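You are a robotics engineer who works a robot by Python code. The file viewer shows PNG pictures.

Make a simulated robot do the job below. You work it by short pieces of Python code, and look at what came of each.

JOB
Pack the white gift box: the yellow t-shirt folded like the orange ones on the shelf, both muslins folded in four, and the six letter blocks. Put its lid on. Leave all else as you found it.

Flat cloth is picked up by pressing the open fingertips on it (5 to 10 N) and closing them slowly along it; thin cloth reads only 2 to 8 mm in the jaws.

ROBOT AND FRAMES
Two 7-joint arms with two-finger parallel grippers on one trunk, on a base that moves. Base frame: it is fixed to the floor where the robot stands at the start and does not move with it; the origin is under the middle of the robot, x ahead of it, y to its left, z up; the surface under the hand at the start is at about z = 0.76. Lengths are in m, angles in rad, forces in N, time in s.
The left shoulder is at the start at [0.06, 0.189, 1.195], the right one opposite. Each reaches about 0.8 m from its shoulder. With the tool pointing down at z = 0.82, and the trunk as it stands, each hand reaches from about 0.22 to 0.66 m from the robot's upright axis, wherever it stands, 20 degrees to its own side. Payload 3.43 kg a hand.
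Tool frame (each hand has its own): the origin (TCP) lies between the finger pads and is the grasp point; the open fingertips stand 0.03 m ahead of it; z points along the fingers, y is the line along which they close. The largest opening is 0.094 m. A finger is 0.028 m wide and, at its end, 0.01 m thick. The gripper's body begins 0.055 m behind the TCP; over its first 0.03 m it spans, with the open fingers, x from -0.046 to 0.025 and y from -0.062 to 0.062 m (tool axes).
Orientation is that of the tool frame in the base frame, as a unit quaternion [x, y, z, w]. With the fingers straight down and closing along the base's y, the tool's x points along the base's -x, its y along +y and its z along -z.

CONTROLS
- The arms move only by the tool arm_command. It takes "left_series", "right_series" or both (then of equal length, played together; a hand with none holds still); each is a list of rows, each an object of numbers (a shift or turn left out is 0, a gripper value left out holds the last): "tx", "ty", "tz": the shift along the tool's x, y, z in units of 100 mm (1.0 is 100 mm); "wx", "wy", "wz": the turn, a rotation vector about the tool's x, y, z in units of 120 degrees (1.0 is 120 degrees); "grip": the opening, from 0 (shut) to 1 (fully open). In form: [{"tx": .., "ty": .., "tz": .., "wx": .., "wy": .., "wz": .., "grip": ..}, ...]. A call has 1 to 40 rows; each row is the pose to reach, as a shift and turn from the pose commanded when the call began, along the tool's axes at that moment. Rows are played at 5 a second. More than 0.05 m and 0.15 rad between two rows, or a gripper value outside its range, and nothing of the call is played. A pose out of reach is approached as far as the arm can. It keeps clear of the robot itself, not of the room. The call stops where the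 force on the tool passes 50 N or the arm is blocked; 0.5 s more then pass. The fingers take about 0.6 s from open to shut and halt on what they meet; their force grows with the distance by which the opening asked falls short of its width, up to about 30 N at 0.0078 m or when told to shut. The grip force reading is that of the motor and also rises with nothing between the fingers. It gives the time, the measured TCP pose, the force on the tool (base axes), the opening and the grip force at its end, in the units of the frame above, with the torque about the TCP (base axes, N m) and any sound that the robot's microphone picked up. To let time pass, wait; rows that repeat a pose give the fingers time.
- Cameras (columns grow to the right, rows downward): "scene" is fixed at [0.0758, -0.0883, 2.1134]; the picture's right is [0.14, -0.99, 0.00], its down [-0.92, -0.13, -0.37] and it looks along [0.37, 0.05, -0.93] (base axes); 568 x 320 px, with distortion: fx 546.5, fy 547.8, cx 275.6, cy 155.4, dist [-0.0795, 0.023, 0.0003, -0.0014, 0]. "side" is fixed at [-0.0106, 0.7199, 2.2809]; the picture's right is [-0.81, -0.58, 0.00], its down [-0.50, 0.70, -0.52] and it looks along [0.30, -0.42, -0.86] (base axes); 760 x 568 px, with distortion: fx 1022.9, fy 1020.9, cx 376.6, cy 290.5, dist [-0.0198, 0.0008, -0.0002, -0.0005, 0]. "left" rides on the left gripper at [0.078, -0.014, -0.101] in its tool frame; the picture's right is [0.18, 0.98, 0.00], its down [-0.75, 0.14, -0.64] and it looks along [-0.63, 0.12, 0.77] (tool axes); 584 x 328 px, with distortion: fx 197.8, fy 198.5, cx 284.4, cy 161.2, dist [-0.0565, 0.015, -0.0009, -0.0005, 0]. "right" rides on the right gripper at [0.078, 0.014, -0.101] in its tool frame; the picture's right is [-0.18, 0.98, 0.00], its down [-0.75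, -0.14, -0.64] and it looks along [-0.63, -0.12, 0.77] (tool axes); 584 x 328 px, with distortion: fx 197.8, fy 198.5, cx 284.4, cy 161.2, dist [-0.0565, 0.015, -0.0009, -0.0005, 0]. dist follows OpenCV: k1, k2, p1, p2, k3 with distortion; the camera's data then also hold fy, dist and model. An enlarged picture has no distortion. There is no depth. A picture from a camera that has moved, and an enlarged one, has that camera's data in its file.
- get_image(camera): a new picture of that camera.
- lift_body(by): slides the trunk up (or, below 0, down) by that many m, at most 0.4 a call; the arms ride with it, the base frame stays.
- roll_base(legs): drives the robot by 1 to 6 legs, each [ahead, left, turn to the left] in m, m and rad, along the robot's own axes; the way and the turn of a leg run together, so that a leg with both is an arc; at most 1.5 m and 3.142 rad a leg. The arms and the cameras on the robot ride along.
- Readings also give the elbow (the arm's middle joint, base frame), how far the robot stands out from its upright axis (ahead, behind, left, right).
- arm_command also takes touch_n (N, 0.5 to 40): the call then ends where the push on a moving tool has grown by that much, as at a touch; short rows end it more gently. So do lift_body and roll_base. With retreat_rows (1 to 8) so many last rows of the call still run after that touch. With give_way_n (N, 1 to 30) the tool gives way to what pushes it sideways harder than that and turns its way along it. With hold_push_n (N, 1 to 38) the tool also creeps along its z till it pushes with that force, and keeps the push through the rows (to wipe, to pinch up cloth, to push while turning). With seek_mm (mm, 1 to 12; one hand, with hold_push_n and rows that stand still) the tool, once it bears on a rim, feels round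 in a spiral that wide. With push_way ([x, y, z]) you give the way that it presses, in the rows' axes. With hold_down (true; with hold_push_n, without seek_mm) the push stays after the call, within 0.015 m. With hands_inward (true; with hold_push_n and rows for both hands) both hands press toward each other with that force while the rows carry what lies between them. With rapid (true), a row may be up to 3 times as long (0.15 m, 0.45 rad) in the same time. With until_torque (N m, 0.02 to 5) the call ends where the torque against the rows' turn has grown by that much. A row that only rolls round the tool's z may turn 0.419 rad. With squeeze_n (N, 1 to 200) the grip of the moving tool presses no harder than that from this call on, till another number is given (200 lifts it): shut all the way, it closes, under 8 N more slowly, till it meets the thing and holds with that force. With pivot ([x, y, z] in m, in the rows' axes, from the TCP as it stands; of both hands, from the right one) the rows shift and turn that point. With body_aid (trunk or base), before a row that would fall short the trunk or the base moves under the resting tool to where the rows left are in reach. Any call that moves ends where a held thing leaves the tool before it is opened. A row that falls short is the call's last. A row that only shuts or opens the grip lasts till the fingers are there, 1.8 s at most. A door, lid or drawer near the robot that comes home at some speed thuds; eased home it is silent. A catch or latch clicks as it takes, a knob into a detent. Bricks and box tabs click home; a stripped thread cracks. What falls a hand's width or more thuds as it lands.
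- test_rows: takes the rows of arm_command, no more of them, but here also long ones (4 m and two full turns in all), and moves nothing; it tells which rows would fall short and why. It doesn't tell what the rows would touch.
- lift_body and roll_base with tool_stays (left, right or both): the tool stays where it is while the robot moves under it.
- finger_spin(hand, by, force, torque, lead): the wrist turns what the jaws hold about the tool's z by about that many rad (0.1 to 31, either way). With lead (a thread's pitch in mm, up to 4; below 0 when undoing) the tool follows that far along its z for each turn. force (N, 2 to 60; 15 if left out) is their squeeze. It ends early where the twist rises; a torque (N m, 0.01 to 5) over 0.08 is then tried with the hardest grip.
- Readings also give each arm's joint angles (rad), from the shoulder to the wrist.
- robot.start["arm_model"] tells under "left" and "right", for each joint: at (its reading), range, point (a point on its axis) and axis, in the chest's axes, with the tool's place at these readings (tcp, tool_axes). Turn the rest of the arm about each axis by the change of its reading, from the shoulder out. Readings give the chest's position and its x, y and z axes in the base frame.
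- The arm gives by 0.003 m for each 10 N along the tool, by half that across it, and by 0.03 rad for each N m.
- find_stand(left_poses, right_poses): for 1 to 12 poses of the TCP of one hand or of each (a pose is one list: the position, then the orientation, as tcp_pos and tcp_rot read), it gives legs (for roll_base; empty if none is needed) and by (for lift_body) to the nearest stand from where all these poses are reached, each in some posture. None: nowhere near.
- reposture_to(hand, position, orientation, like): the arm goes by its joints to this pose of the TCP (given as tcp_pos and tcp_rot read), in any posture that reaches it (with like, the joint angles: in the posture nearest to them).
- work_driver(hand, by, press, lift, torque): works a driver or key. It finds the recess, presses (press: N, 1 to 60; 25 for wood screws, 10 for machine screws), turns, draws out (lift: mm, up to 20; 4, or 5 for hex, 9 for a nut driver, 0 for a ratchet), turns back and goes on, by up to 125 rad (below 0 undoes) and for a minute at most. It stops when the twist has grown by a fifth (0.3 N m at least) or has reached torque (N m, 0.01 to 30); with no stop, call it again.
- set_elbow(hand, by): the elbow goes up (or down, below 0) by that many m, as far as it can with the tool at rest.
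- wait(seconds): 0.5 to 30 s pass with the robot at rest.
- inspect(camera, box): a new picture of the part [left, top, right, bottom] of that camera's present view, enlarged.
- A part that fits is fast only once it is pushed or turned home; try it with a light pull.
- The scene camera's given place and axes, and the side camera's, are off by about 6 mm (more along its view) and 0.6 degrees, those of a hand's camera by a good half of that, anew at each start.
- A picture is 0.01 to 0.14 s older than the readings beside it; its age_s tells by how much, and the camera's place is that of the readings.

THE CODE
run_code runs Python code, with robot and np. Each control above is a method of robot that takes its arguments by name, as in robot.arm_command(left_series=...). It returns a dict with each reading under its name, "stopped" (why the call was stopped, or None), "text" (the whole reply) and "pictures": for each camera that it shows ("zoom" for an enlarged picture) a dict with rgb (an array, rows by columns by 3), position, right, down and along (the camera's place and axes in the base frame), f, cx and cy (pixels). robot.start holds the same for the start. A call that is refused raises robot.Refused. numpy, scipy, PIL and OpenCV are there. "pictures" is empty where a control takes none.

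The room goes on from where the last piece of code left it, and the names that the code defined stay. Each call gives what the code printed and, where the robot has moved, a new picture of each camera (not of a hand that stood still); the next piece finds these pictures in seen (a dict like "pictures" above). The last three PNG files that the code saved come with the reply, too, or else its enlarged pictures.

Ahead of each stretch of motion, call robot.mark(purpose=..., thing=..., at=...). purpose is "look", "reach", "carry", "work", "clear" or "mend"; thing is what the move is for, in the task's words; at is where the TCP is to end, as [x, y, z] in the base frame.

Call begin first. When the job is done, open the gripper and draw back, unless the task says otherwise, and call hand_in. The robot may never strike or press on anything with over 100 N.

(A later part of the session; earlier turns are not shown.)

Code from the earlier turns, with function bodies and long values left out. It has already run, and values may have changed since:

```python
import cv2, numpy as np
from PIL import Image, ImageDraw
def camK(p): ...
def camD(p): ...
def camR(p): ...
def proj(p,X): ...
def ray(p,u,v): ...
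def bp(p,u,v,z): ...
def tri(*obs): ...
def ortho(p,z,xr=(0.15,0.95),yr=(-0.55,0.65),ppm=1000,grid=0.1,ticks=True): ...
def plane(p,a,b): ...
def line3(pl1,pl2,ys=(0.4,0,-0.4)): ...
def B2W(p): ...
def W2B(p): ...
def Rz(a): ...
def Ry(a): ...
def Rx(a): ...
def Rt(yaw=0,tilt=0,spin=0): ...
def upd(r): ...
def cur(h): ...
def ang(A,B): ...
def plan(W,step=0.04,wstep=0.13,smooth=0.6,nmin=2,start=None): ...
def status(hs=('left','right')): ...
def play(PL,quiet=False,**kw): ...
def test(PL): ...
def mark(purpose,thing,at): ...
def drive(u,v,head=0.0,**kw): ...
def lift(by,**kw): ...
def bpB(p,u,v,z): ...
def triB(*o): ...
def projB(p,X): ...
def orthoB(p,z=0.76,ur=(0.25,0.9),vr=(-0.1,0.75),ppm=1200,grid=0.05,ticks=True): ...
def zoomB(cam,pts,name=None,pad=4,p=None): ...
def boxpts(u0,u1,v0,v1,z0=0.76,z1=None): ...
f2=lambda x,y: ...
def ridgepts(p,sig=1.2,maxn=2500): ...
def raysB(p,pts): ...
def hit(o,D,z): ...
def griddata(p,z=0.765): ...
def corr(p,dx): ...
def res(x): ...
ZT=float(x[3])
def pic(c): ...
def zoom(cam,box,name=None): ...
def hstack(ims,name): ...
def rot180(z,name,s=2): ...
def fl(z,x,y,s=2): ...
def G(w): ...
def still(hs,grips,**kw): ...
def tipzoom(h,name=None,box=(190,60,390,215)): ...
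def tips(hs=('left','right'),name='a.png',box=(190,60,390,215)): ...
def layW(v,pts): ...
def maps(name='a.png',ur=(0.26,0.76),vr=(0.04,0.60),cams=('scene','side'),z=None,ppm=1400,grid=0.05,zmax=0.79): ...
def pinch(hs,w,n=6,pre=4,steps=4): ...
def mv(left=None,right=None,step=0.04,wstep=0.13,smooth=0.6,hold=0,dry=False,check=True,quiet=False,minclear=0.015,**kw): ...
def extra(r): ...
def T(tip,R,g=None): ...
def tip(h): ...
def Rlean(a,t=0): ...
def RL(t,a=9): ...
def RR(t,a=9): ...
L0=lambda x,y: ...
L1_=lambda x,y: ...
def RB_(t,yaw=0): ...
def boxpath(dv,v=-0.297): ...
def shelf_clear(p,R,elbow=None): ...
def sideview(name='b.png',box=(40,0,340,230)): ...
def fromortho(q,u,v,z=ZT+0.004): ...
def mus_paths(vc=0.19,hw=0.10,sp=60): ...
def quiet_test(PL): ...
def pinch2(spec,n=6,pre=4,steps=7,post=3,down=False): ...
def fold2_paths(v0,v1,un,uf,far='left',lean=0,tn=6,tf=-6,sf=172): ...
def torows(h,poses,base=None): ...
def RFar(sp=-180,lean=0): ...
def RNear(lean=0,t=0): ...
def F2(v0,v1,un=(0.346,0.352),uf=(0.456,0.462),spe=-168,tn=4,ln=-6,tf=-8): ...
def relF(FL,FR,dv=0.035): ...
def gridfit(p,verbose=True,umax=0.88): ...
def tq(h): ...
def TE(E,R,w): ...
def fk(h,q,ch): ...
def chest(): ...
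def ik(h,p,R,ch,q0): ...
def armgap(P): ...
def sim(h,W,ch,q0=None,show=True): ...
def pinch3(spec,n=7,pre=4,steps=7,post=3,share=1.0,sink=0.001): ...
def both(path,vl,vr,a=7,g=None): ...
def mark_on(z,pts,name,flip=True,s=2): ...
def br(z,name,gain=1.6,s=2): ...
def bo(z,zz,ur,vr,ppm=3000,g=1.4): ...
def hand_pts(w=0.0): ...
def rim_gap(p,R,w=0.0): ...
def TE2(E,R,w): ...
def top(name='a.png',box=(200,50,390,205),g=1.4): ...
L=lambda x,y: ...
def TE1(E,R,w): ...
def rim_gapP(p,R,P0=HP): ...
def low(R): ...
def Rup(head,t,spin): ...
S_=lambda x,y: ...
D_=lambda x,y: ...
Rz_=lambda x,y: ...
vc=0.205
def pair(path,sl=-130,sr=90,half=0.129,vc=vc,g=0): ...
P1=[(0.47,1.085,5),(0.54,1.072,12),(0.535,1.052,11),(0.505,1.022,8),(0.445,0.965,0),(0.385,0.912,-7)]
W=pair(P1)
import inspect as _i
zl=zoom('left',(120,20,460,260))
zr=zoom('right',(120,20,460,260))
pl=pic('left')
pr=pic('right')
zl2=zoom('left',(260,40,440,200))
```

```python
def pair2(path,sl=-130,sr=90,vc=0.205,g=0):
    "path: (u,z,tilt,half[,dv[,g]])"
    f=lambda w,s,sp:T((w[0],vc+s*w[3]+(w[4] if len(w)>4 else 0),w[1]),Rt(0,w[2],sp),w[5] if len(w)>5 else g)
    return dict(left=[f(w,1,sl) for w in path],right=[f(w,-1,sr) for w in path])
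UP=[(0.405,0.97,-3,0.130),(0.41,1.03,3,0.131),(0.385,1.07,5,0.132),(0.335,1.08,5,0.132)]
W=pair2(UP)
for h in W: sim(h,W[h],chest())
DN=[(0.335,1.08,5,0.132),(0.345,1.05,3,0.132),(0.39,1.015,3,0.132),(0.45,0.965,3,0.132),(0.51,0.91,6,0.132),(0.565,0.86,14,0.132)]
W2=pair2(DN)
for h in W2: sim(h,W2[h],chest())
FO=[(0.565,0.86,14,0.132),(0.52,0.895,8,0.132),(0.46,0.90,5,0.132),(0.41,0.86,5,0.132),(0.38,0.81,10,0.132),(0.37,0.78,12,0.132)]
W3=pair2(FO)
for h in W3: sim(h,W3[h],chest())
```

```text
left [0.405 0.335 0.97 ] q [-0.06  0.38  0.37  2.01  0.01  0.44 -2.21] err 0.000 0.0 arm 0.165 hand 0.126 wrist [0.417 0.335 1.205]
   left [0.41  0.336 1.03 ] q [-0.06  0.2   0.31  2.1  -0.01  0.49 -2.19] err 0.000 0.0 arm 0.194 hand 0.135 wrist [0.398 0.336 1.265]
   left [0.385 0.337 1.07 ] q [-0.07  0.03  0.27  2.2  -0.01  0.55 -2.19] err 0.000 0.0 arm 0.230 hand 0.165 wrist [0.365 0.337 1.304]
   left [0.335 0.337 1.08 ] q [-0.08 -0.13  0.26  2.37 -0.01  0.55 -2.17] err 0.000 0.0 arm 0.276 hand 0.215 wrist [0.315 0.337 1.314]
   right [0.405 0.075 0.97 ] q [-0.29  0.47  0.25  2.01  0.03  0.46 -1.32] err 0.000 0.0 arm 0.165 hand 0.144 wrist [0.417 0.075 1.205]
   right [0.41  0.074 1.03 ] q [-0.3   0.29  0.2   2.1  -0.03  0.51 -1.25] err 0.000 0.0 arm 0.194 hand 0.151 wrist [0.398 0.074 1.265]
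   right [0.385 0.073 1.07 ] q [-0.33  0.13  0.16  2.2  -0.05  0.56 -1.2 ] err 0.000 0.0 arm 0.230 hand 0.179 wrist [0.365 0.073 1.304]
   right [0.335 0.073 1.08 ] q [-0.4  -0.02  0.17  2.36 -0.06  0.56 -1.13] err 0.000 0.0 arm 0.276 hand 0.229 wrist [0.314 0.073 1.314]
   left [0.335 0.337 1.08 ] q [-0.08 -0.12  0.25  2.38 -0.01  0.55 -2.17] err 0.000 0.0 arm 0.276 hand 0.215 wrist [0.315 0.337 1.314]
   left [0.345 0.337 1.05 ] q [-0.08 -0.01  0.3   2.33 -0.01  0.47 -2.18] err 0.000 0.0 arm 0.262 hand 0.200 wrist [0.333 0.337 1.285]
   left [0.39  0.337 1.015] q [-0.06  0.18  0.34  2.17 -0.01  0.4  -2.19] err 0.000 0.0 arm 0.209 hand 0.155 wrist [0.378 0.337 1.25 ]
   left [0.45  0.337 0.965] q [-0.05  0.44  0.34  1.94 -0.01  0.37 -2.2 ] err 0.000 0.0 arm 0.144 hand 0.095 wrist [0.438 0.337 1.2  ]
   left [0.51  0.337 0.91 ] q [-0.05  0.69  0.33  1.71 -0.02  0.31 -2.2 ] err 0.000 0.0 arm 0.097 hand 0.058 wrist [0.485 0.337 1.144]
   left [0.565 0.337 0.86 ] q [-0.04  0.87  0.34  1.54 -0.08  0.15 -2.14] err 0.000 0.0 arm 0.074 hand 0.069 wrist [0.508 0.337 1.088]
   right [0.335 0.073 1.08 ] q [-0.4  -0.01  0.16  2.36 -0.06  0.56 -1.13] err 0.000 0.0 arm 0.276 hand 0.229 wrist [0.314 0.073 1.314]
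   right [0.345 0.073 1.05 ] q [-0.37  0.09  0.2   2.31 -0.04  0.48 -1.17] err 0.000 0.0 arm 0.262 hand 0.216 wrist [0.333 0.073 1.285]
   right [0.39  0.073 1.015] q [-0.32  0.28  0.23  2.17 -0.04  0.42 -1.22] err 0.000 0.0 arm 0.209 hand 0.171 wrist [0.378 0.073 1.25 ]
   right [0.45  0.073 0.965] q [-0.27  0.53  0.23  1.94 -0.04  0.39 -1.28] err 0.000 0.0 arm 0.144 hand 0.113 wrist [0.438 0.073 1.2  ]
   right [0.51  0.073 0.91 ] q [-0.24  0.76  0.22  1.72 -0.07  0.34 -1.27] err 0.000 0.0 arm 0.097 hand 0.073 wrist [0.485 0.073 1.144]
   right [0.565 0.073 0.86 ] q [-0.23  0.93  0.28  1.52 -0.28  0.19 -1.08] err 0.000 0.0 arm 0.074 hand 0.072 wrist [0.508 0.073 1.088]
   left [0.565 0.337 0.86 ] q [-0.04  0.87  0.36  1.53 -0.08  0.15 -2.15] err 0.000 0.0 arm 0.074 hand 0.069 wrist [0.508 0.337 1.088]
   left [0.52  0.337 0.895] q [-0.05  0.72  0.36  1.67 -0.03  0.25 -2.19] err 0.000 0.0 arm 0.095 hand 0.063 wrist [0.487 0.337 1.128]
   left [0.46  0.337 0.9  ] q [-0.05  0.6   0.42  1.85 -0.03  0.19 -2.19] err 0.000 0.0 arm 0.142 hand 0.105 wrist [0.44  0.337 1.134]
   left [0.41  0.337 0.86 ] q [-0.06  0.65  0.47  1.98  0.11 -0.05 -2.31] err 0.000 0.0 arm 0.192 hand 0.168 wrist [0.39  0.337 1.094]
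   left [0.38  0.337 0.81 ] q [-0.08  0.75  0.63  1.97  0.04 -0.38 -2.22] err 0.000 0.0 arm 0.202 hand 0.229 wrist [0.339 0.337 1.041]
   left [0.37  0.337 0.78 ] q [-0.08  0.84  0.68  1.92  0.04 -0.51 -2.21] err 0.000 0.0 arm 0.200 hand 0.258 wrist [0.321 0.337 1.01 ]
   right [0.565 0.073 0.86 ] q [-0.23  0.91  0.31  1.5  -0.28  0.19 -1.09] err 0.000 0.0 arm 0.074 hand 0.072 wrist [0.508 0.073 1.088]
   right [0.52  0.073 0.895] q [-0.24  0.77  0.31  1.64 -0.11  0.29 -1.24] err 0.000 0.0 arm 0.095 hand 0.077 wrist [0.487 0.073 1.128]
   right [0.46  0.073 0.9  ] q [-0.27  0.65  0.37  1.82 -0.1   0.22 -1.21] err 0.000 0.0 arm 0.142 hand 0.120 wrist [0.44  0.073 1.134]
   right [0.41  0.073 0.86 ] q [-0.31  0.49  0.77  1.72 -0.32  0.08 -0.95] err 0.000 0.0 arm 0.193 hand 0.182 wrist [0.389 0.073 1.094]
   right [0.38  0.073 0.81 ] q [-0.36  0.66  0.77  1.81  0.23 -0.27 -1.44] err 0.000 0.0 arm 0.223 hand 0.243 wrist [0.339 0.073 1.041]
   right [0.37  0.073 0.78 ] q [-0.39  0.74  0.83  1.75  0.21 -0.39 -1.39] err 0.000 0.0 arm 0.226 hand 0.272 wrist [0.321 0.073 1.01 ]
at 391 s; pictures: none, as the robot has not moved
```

```python
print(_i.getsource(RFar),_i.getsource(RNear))
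def simq(W,ch,q0=None):
    out={}
    for h in W:
        o=sim(h,W[h],ch,None if q0 is None else q0[h],show=False);out[h]=o[-1][0]
        print(h,'q6',[round(x[0][5],2) for x in o],'q4',[round(x[0][3],2) for x in o],'q7',[round(x[0][6],2) for x in o],'err',round(max(x[1] for x in o),4),'gap',round(min(min(x[3:]) for x in o),3))
    return out
c=chest();print(c)
for cz in(1.10,1.06):
    ch=(c[0],c[1],cz,c[3])
    P_=[(0.385,0.911,-7,0.129),(0.405,0.97,3,0.130),(0.41,1.03,10,0.131),(0.385,1.07,14,0.132),(0.345,1.08,15,0.132),(0.355,1.05,12,0.132),(0.39,1.015,8,0.132),(0.45,0.965,6,0.132),(0.51,0.91,8,0.132),(0.565,0.86,14,0.132),(0.52,0.895,10,0.132),(0.46,0.90,6,0.132),(0.41,0.86,3,0.132),(0.38,0.81,0,0.132),(0.37,0.78,0,0.132)]
    print(cz);simq(pair2(P_),ch)
print([j['range'] for j in robot.start['arm_model']['left']['joints']] if 'joints' in robot.start['arm_model']['left'] else robot.start['arm_model']['left'].keys())
```

```text
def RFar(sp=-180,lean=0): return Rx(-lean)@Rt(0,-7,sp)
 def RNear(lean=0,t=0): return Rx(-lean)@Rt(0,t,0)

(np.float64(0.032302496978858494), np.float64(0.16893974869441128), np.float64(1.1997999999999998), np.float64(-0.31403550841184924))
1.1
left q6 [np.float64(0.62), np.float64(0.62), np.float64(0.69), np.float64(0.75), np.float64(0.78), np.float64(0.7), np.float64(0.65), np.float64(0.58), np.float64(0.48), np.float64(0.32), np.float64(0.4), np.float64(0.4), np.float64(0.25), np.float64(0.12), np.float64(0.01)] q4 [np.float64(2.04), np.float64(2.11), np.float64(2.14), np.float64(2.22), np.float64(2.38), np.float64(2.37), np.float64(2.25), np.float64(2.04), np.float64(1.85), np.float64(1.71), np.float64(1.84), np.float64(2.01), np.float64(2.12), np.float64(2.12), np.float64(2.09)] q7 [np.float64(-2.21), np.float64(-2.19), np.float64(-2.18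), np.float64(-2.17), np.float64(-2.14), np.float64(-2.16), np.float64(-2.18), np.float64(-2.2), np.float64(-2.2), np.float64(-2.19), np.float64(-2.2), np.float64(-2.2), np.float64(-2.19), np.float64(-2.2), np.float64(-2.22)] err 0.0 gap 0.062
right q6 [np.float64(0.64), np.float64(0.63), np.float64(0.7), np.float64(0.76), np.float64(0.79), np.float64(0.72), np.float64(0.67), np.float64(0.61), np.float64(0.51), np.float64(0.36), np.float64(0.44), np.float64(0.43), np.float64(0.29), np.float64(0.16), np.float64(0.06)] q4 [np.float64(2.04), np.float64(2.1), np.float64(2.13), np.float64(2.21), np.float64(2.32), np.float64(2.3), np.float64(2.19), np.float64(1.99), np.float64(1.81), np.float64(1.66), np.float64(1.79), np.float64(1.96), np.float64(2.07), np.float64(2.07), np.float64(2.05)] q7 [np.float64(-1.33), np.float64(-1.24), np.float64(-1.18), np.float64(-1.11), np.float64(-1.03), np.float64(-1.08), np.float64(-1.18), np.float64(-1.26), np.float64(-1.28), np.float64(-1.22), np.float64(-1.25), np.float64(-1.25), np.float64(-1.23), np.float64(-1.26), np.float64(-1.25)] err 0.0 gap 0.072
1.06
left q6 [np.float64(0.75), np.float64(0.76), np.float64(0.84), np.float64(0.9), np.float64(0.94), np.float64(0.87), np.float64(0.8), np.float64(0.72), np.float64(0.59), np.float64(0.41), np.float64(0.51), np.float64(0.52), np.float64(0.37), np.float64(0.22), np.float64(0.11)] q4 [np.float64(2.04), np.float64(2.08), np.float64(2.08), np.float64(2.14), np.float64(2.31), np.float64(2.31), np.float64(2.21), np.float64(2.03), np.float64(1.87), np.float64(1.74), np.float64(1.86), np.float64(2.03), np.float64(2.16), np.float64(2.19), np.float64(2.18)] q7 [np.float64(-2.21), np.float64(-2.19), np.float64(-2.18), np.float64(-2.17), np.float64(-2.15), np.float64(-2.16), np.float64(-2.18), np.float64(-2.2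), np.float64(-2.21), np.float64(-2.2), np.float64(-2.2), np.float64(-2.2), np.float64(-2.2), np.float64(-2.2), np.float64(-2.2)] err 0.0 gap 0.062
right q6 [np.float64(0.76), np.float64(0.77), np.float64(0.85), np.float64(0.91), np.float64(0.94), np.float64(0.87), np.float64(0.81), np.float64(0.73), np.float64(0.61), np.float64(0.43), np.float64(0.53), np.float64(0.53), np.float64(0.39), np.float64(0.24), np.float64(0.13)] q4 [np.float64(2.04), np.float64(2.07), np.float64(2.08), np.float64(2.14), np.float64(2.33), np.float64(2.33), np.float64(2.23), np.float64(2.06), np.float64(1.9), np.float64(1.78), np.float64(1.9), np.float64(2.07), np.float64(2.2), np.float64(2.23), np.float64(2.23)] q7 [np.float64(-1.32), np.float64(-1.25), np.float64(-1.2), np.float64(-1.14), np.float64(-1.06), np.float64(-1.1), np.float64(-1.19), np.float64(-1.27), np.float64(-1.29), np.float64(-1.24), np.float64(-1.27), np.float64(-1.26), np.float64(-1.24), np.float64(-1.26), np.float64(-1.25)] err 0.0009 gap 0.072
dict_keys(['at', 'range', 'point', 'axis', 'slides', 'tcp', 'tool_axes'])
at 391 s; pictures: none, as the robot has not moved
```

```python
mark('mend','peach muslin',(0.345,0.205,1.10))
lift(-0.125,tool_stays='both');status()
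UP=[(0.405,0.97,4,0.130),(0.41,1.03,12,0.131),(0.385,1.063,16,0.132),(0.345,1.07,17,0.132)]
W=pair2(UP);simq(W,chest())
mv(**W,step=0.03)
print(tip('left'),tip('right'))
o=maps('a.png',ur=(0.24,0.60),vr=(0.0,0.42),ppm=1500,zmax=1.0)
hstack([Image.fromarray(pic(h)['rgb'][::-1,::-1]) for h in('left','right')],'b.png')
```

```text
extra: {'stops so far': 1}
 left: p [0.3901 0.3346 0.9415] z [-0.12 -0.   -0.99] y [ 0.76 -0.64 -0.09] w 0.0017 gf 29.7 F [-0.1  0.4  0.3] elb [0.235 0.347 1.353] q [-0.065, 0.208, 0.332, 2.018, 0.016, 0.702, -2.213]
 right: p [0.3887 0.0775 0.9417] z [-0.12  0.   -0.99] y [-0.99  0.    0.12] w 0.0017 gf 29.6 F [-0.1 -0.7  0.1] elb [0.239 0.025 1.35 ] q [-0.298, 0.293, 0.239, 2.011, 0.054, 0.714, -1.318]
 t 393.9 chest [0.032 0.169 1.078] stopped None
left q6 [np.float64(0.68), np.float64(0.73), np.float64(0.77), np.float64(0.78)] q4 [np.float64(2.07), np.float64(2.11), np.float64(2.19), np.float64(2.41)] q7 [np.float64(-2.19), np.float64(-2.18), np.float64(-2.16), np.float64(-2.14)] err 0.0 gap 0.142
right q6 [np.float64(0.69), np.float64(0.74), np.float64(0.78), np.float64(0.81)] q4 [np.float64(2.06), np.float64(2.09), np.float64(2.17), np.float64(2.28)] q7 [np.float64(-1.24), np.float64(-1.17), np.float64(-1.1), np.float64(-1.0)] err 0.0 gap 0.159
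 shelf gap {'left': 0.141, 'right': 0.159}
 test(8 rows): every row is in reach
 extra: {'stops so far': 1}
 left: p [0.3358 0.3368 1.0988] z [ 0.29 -0.   -0.96] y [ 0.73 -0.64  0.22] w 0.0017 gf 29.7 F [-0.1  0.5  0.3] elb [0.022 0.364 1.39 ] q [-0.103, -0.33, 0.0, 2.384, -0.044, 0.794, -2.133]
 right: p [0.3356 0.0727 1.0981] z [ 0.29  0.   -0.96] y [-0.96  0.   -0.29] w 0.0017 gf 30.5 F [-0.  -0.5 -0.1] elb [ 0.048 -0.041  1.393] q [-0.468, -0.298, 0.089, 2.276, -0.176, 0.817, -1.005]
 t 396.3 chest [0.031 0.169 1.078] stopped None
[0.34451085 0.33676243 1.0700947 ] [0.34434689 0.07277992 1.06938961]
at 399 s; pictures: scene, right, left, side, a.png, b.png
```

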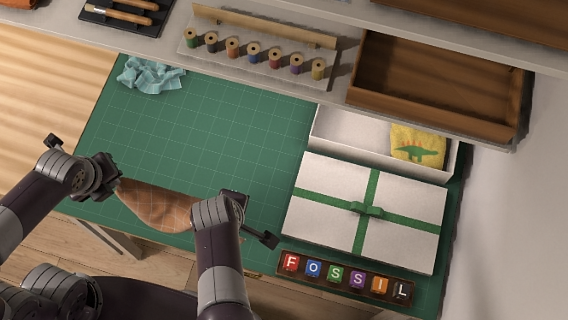

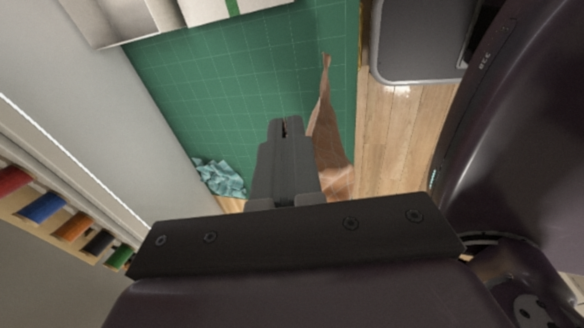

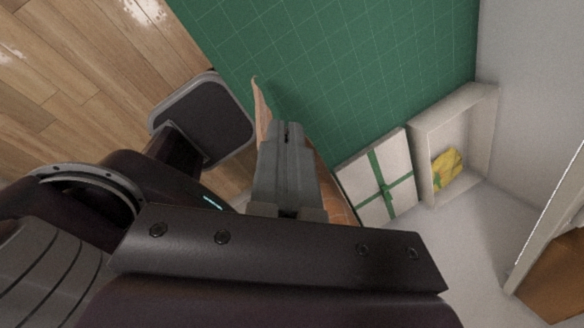

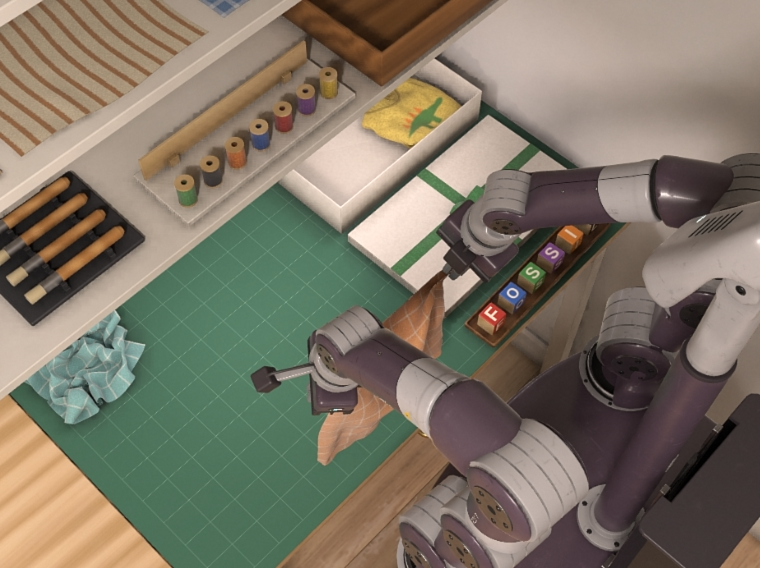

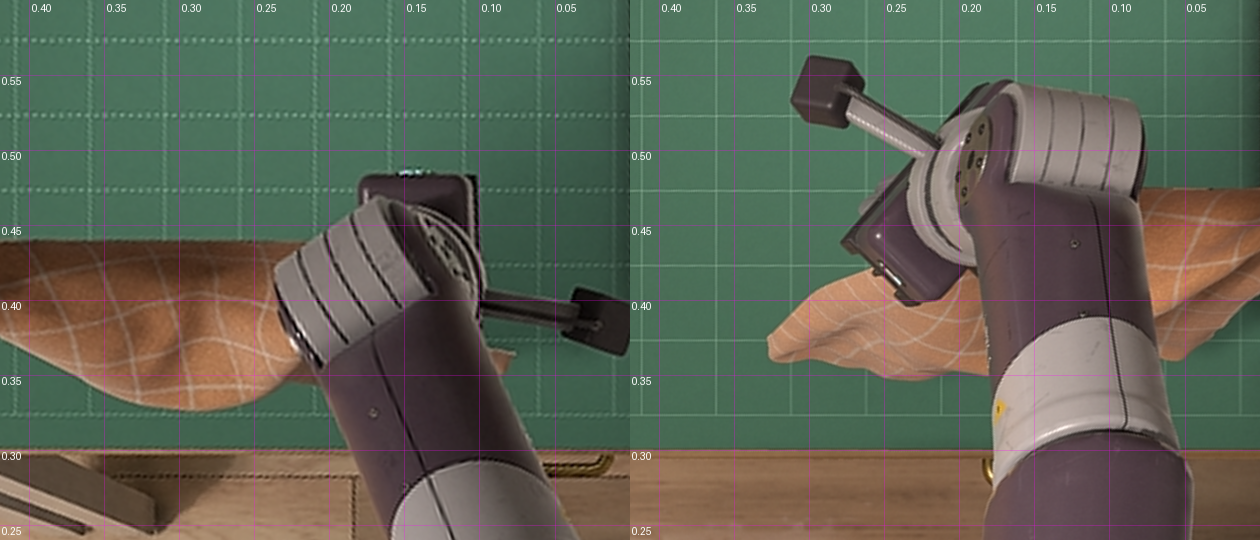

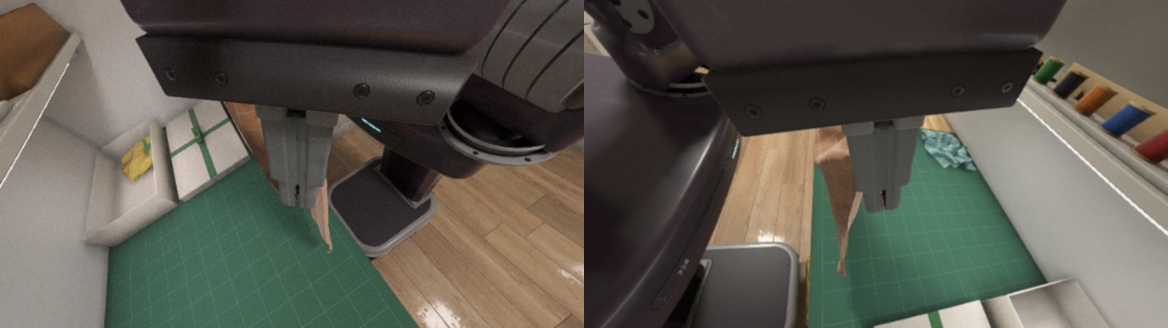

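```python
DN=[(0.365,1.048,15,0.132),(0.42,1.018,12,0.132),(0.48,0.968,10,0.132),(0.53,0.915,11,0.132),(0.562,0.868,14,0.132)]
W=pair2(DN);simq(W,chest())
mark('work','peach muslin',(0.555,0.205,0.897))
mv(**W,step=0.025)
print(tip('left'),tip('right'))
o=maps('a.png',ur=(0.28,0.62),vr=(0.0,0.42),ppm=1700,zmax=0.87)
pl=pic('left');pr=pic('right')
hstack([bo(pl,ZT+0.002,(0.30,0.56),(0.02,0.40),1900,1.1),bo(pr,ZT+0.002,(0.30,0.56),(0.02,0.40),1900,1.1)],'b.png')
```

```text
left q6 [np.float64(0.72), np.float64(0.67), np.float64(0.61), np.float64(0.51), np.float64(0.38)] q4 [np.float64(2.34), np.float64(2.17), np.float64(1.98), np.float64(1.82), np.float64(1.74)] q7 [np.float64(-2.15), np.float64(-2.18), np.float64(-2.2), np.float64(-2.2), np.float64(-2.19)] err 0.0 gap 0.047
right q6 [np.float64(0.75), np.float64(0.71), np.float64(0.65), np.float64(0.56), np.float64(0.43)] q4 [np.float64(2.23), np.float64(2.07), np.float64(1.88), np.float64(1.72), np.float64(1.63)] q7 [np.float64(-1.06), np.float64(-1.18), np.float64(-1.26), np.float64(-1.27), np.float64(-1.24)] err 0.0 gap 0.062
 shelf gap {'left': 0.049, 'right': 0.064}
 test(14 rows): every row is in reach
 extra: {'stops so far': 1}
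 left: p [0.5552 0.3378 0.897 ] z [ 0.24  0.01 -0.97] y [ 0.75 -0.64  0.18] w 0.0017 gf 29.8 F [0.  0.5 0.5] elb [0.32  0.346 1.298] q [-0.044, 0.606, 0.197, 1.721, -0.045, 0.375, -2.176]
 right: p [0.5563 0.0727 0.8978] z [ 0.25 -0.   -0.97] y [-0.97 -0.   -0.25] w 0.0017 gf 30.2 F [-0.4 -0.6  0. ] elb [0.316 0.03  1.292] q [-0.227, 0.614, 0.227, 1.649, -0.138, 0.407, -1.23]
 t 402.6 chest [0.032 0.169 1.081] stopped None
[0.5623386  0.33790949 0.86786293] [0.56376077 0.07271258 0.8687446 ]
at 403 s; pictures: scene, right, left, side, a.png, b.png
```

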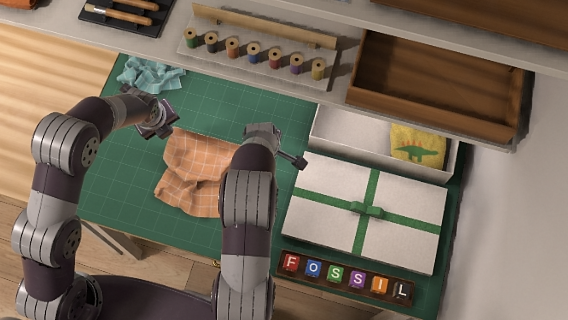

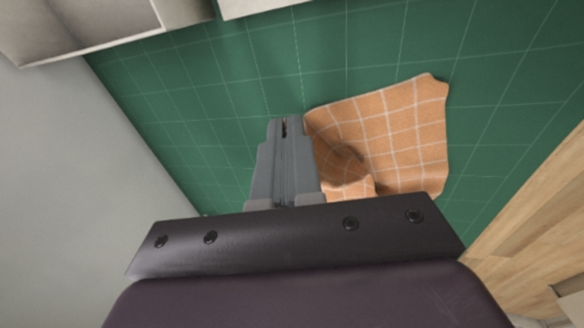

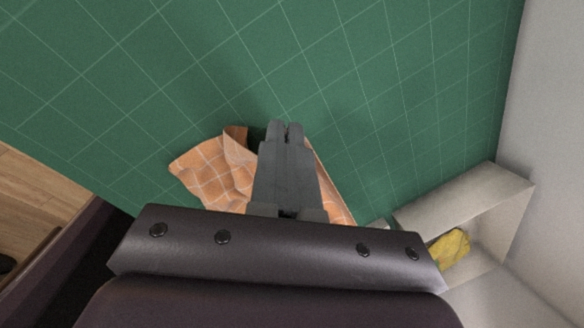

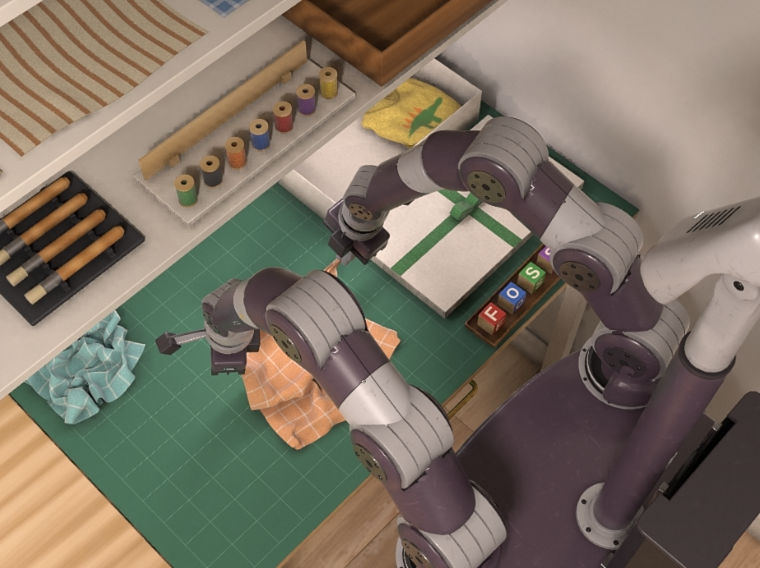

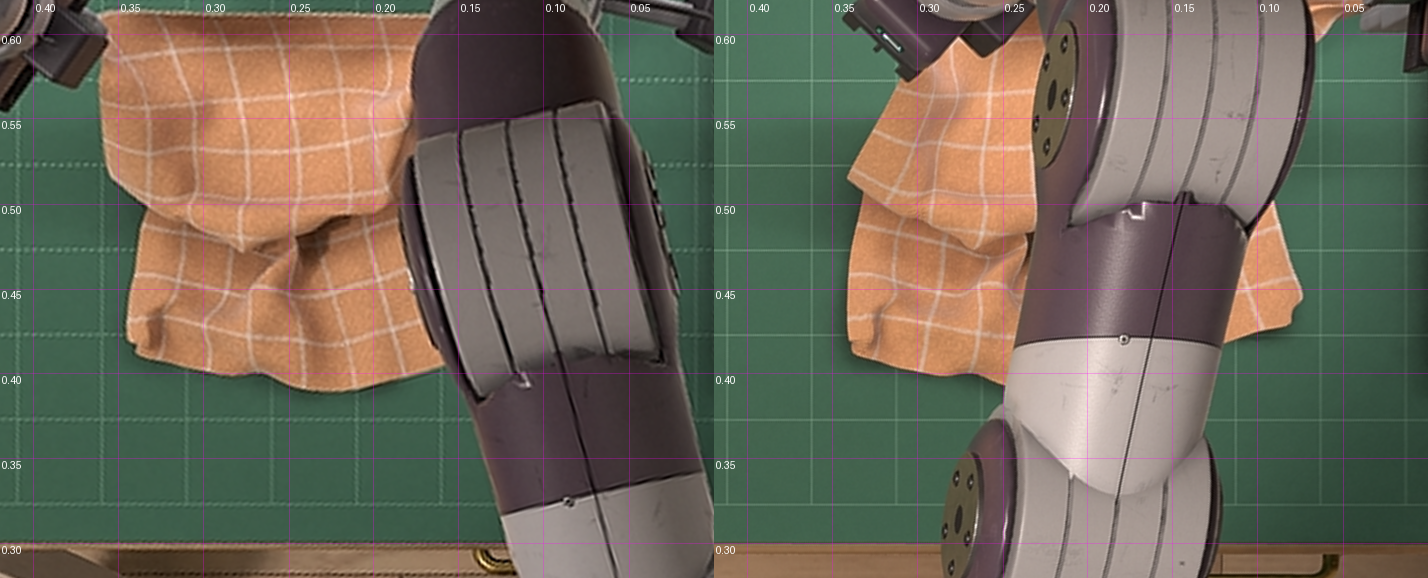

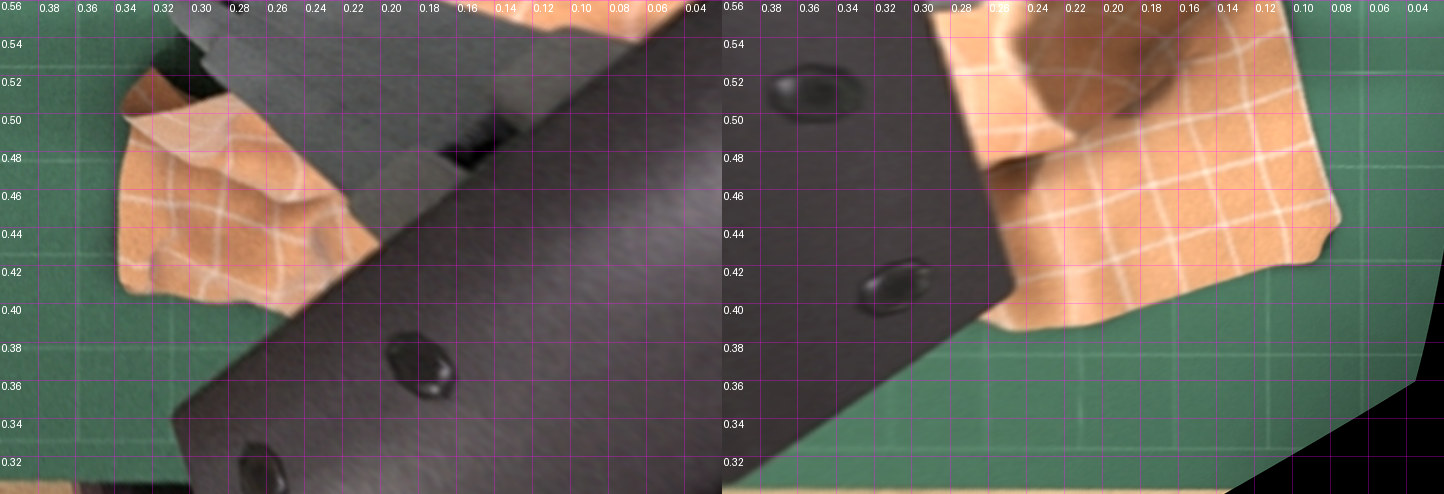

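```python
zs=zoomB('scene',boxpts(0.37,0.6,0.05,0.37,ZT,0.87),'a.png')
zl=zoom('left',(150,90,310,220));br(zl,'b.png',1.2)
zr=zoom('right',(280,50,470,220));br(zr,'c.png',1.1)
```

```text
at 403 s; pictures: a.png, b.png, c.png
```

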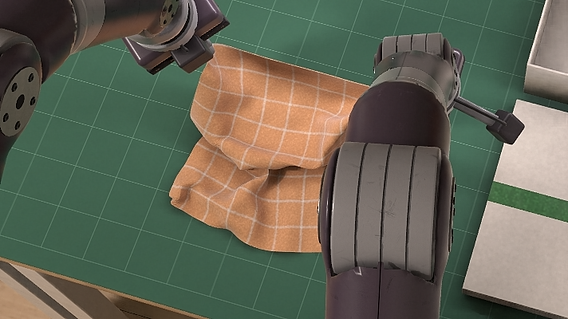

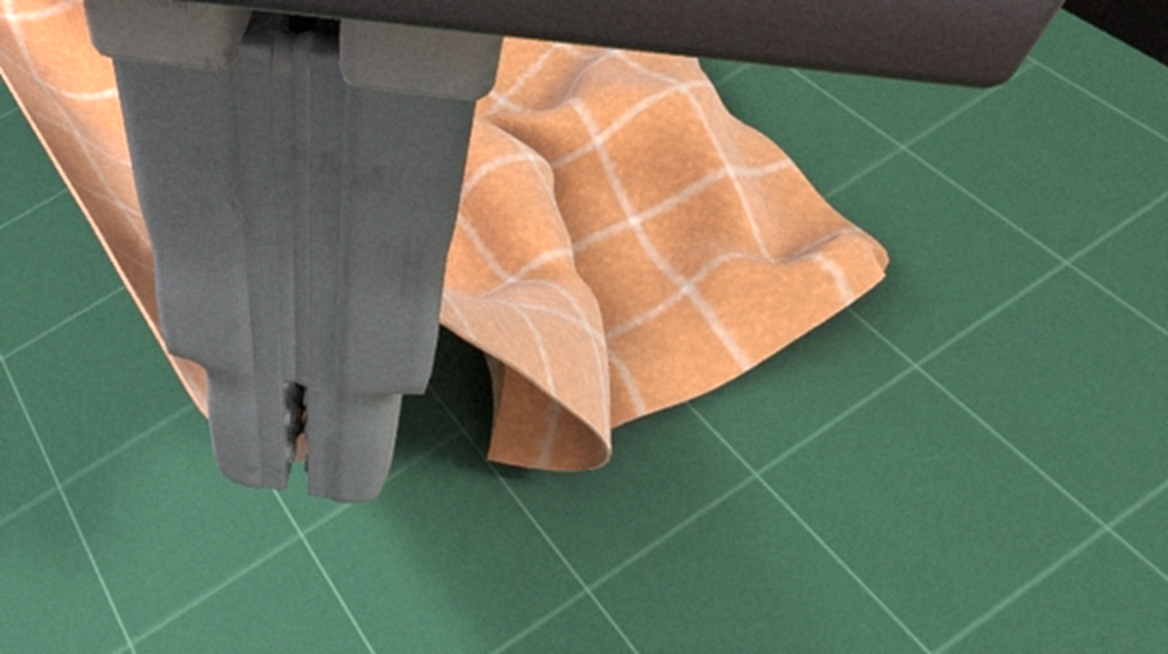

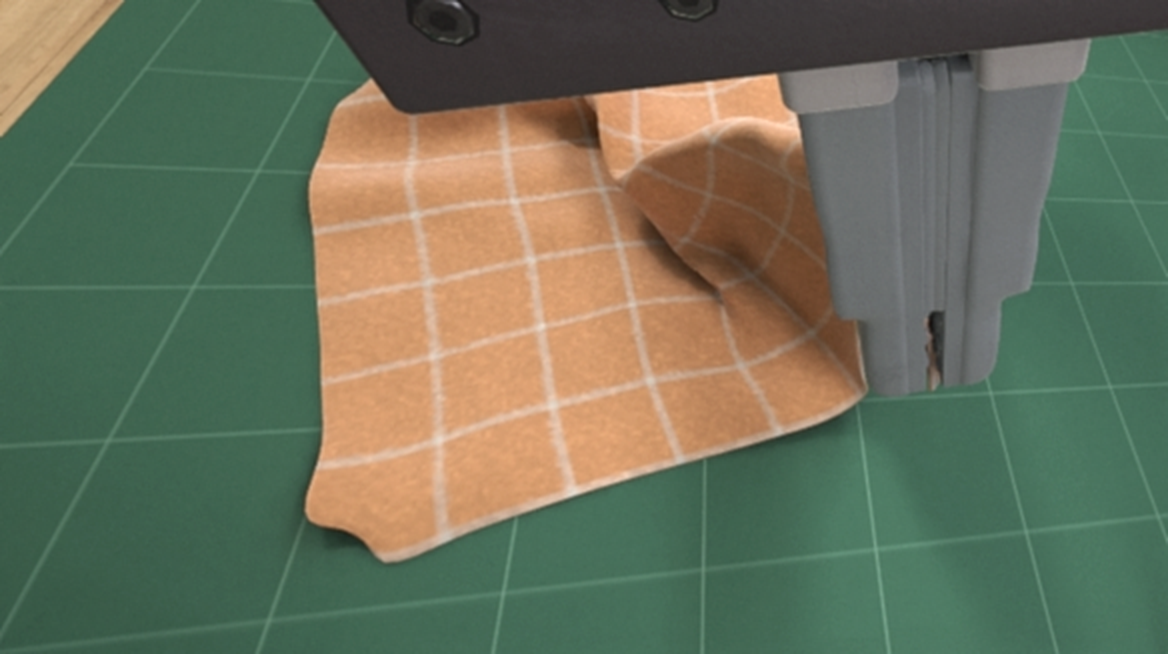

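```python
DN=[(0.61,0.85,24,0.132),(0.655,0.825,32,0.1325),(0.685,0.805,36,0.133)]
W=pair2(DN);simq(W,chest())
print([rim_gap(*w[:2]) for w in W['right']])
ok=mv(**W,step=0.025,dry=True)
```

```text
left q6 [np.float64(0.16), np.float64(-0.05), np.float64(-0.11)] q4 [np.float64(1.65), np.float64(1.72), np.float64(1.6)] q7 [np.float64(-2.1), np.float64(-2.7), np.float64(-2.45)] err 0.0 gap 0.07
right q6 [np.float64(0.23), np.float64(0.17), np.float64(0.16)] q4 [np.float64(1.53), np.float64(1.13), np.float64(0.88)] q7 [np.float64(-0.98), np.float64(-0.67), np.float64(-0.57)] err 0.0 gap 0.072
[0.0747, 0.0665, 0.0578]
 shelf gap {'left': 0.064, 'right': 0.071}
 test(7 rows): every row is in reach
at 403 s; pictures: scene, side
```

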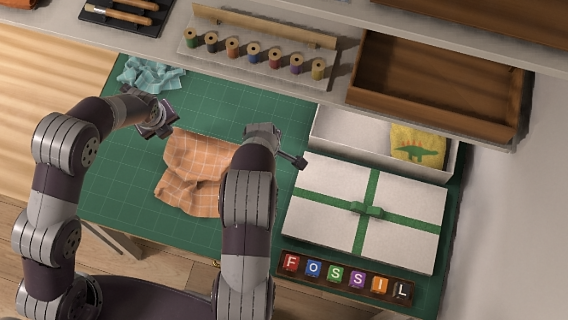

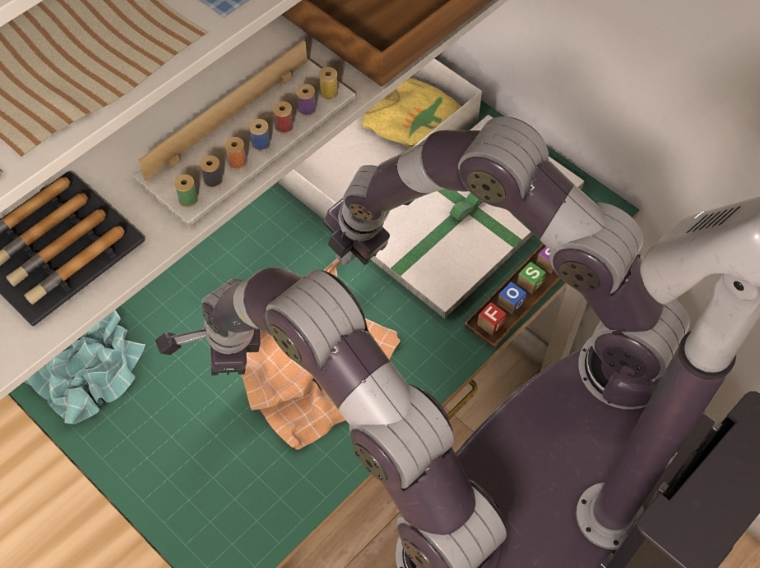

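```python
DN=[(0.605,0.842,17,0.132),(0.645,0.815,20,0.1325),(0.68,0.795,22,0.133)]
W=pair2(DN);simq(W,chest())
mark('work','peach muslin',(0.67,0.205,0.823))
mv(**W,step=0.025)
print(tip('left'),tip('right'))
o=maps('a.png',ur=(0.34,0.72),vr=(0.0,0.42),ppm=1700,zmax=0.80)
pl=pic('left');pr=pic('right')
hstack([bo(pl,ZT+0.002,(0.36,0.70),(0.02,0.40),1900,1.1),bo(pr,ZT+0.002,(0.36,0.70),(0.02,0.40),1900,1.1)],'b.png')
```

```text
left q6 [np.float64(0.34), np.float64(0.31), np.float64(0.34)] q4 [np.float64(1.57), np.float64(1.42), np.float64(1.26)] q7 [np.float64(-2.19), np.float64(-2.19), np.float64(-2.19)] err 0.0 gap 0.038
right q6 [np.float64(0.39), np.float64(0.37), np.float64(0.39)] q4 [np.float64(1.49), np.float64(1.34), np.float64(1.18)] q7 [np.float64(-1.22), np.float64(-1.22), np.float64(-1.24)] err 0.0 gap 0.04
 shelf gap {'left': 0.044, 'right': 0.044}
 test(7 rows): every row is in reach
 extra: {'stops so far': 1}
 left: p [0.669  0.3375 0.8225] z [ 0.38 -0.   -0.93] y [ 0.71 -0.64  0.29] w 0.0017 gf 30.4 F [-0.   0.3  0.3] elb [0.386 0.346 1.196] q [-0.033, 1.023, 0.138, 1.267, -0.038, 0.325, -2.196]
 right: p [0.6681 0.0721 0.8228] z [ 0.37 -0.   -0.93] y [-0.93  0.01 -0.37] w 0.0017 gf 30.1 F [-0.2 -0.2  0.1] elb [0.382 0.034 1.188] q [-0.188, 1.044, 0.154, 1.187, -0.188, 0.387, -1.222]
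 t 404.5 chest [0.033 0.169 1.082] stopped None
[0.68033095 0.33741658 0.79470575] [0.67922621 0.07194879 0.79495173]
at 405 s; pictures: scene, right, left, side, a.png, b.png
```

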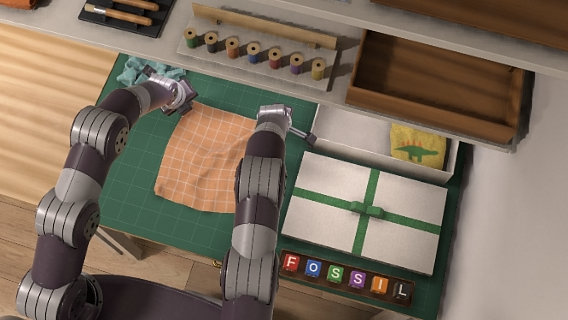

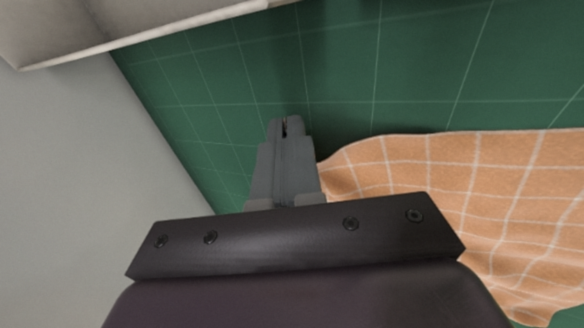

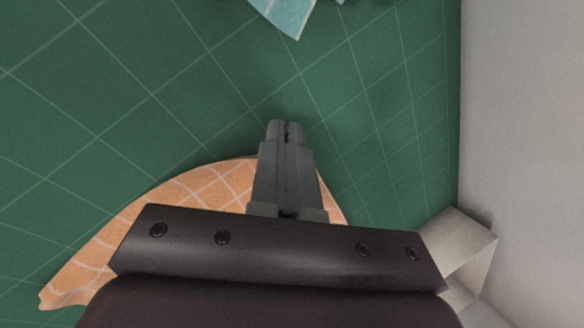

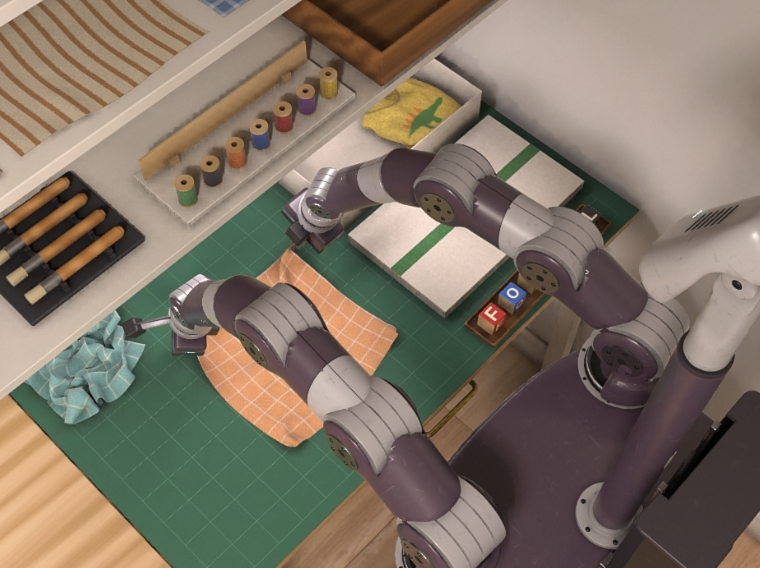

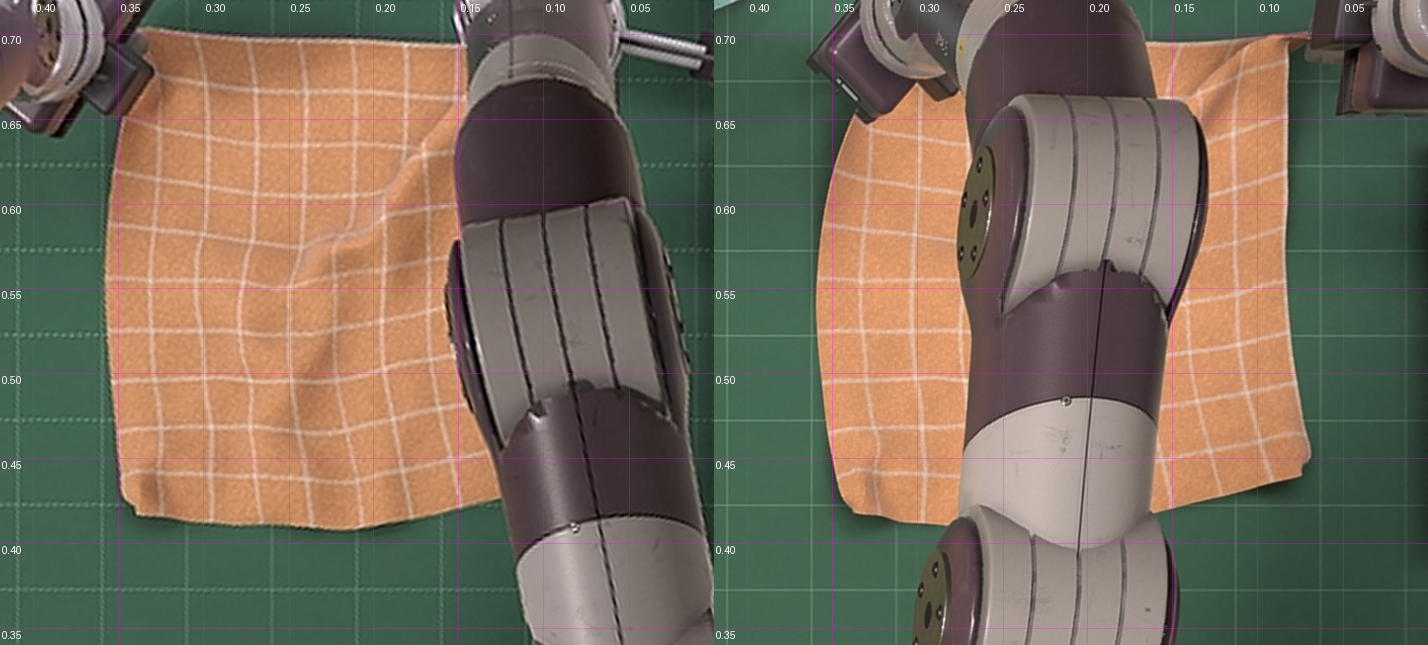

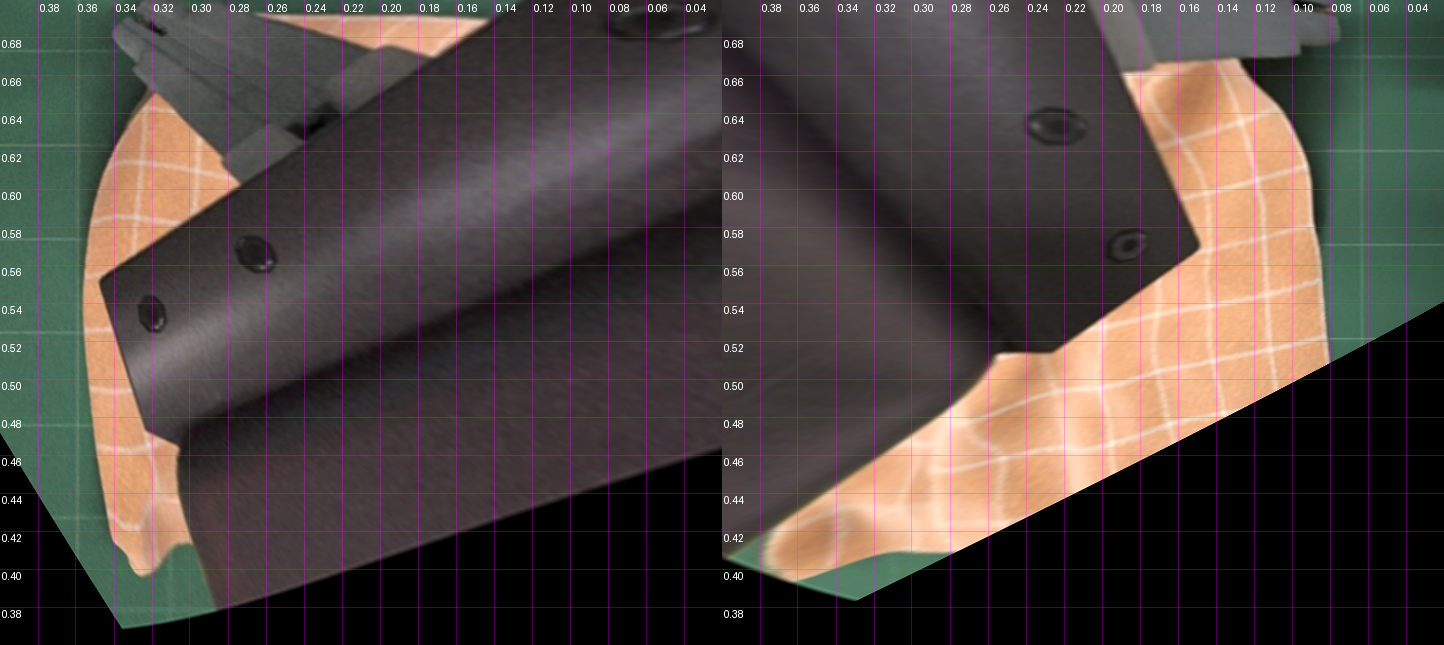

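```python
FO=[(0.645,0.83,23,0.1325),(0.60,0.875,25,0.1325),(0.555,0.915,21,0.1325),(0.50,0.90,12,0.1325),(0.455,0.855,6,0.1325),(0.432,0.81,3,0.1325),(0.425,0.785,2,0.1325)]
W=pair2(FO,vc=0.208)
# right corner ends a little further out, as the lower corner lies there
W['right']=[(p+np.array([0.010*i/6,0,0]),R,g) for i,(p,R,g) in enumerate(W['right'])]
simq(W,chest())
mv(**W,step=0.025,dry=True)
```

```text
left q6 [np.float64(0.24), np.float64(0.15), np.float64(0.27), np.float64(0.37), np.float64(0.31), np.float64(0.22), np.float64(0.17)] q4 [np.float64(1.47), np.float64(1.72), np.float64(1.85), np.float64(1.93), np.float64(2.0), np.float64(1.99), np.float64(1.97)] q7 [np.float64(-2.18), np.float64(-2.12), np.float64(-2.17), np.float64(-2.2), np.float64(-2.21), np.float64(-2.21), np.float64(-2.21)] err 0.0 gap 0.045
right q6 [np.float64(0.3), np.float64(0.23), np.float64(0.34), np.float64(0.43), np.float64(0.38), np.float64(0.3), np.float64(0.26)] q4 [np.float64(1.39), np.float64(1.59), np.float64(1.73), np.float64(1.81), np.float64(1.87), np.float64(1.86), np.float64(1.83)] q7 [np.float64(-1.12), np.float64(-0.94), np.float64(-1.09), np.float64(-1.2), np.float64(-1.23), np.float64(-1.25), np.float64(-1.26)] err 0.0 gap 0.045
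 shelf gap {'left': 0.044, 'right': 0.043}
 test(16 rows): every row is in reach
at 405 s; pictures: scene, side
```

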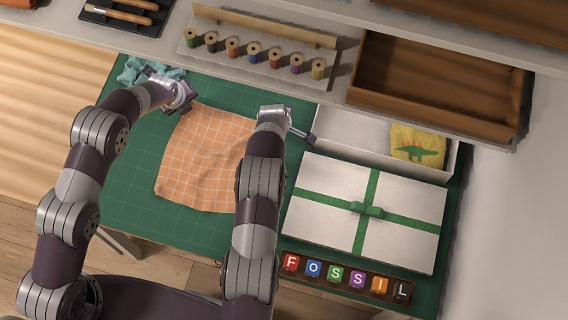

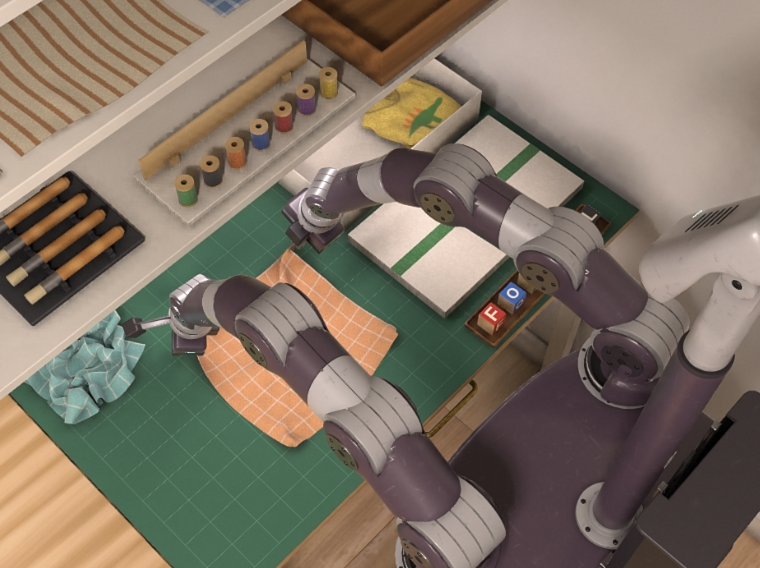

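```python
mark('work','peach muslin',(0.43,0.208,0.815))
mv(**W,step=0.025)
print(tip('left'),tip('right'))
o=maps('a.png',ur=(0.34,0.64),vr=(0.0,0.42),ppm=1700,zmax=0.80)
pl=pic('left');pr=pic('right')
hstack([Image.fromarray(x['rgb'][::-1,::-1]).resize((876,492),Image.LANCZOS) for x in(pl,pr)],'b.png')
```

```text
shelf gap {'left': 0.044, 'right': 0.043}
 test(16 rows): every row is in reach
 extra: {'stops so far': 1}
 left: p [0.4232 0.3408 0.8146] z [ 0.04 -0.   -1.  ] y [ 0.77 -0.64  0.03] w 0.0017 gf 30.6 F [-0.2  0.6  0.3] elb [0.325 0.346 1.278] q [-0.044, 0.552, 0.419, 1.967, 0.002, 0.164, -2.218]
 right: p [0.4343 0.0736 0.8145] z [ 0.04  0.   -1.  ] y [-1.   -0.01 -0.04] w 0.0017 gf 30.1 F [ 0.1 -0.5  0. ] elb [0.32  0.044 1.271] q [-0.278, 0.583, 0.421, 1.857, -0.031, 0.243, -1.272]
 t 408.5 chest [0.032 0.169 1.082] stopped None
[0.42434605 0.34070204 0.78462263] [0.43543446 0.07359777 0.78452189]
at 408 s; pictures: scene, right, left, side, a.png, b.png
```

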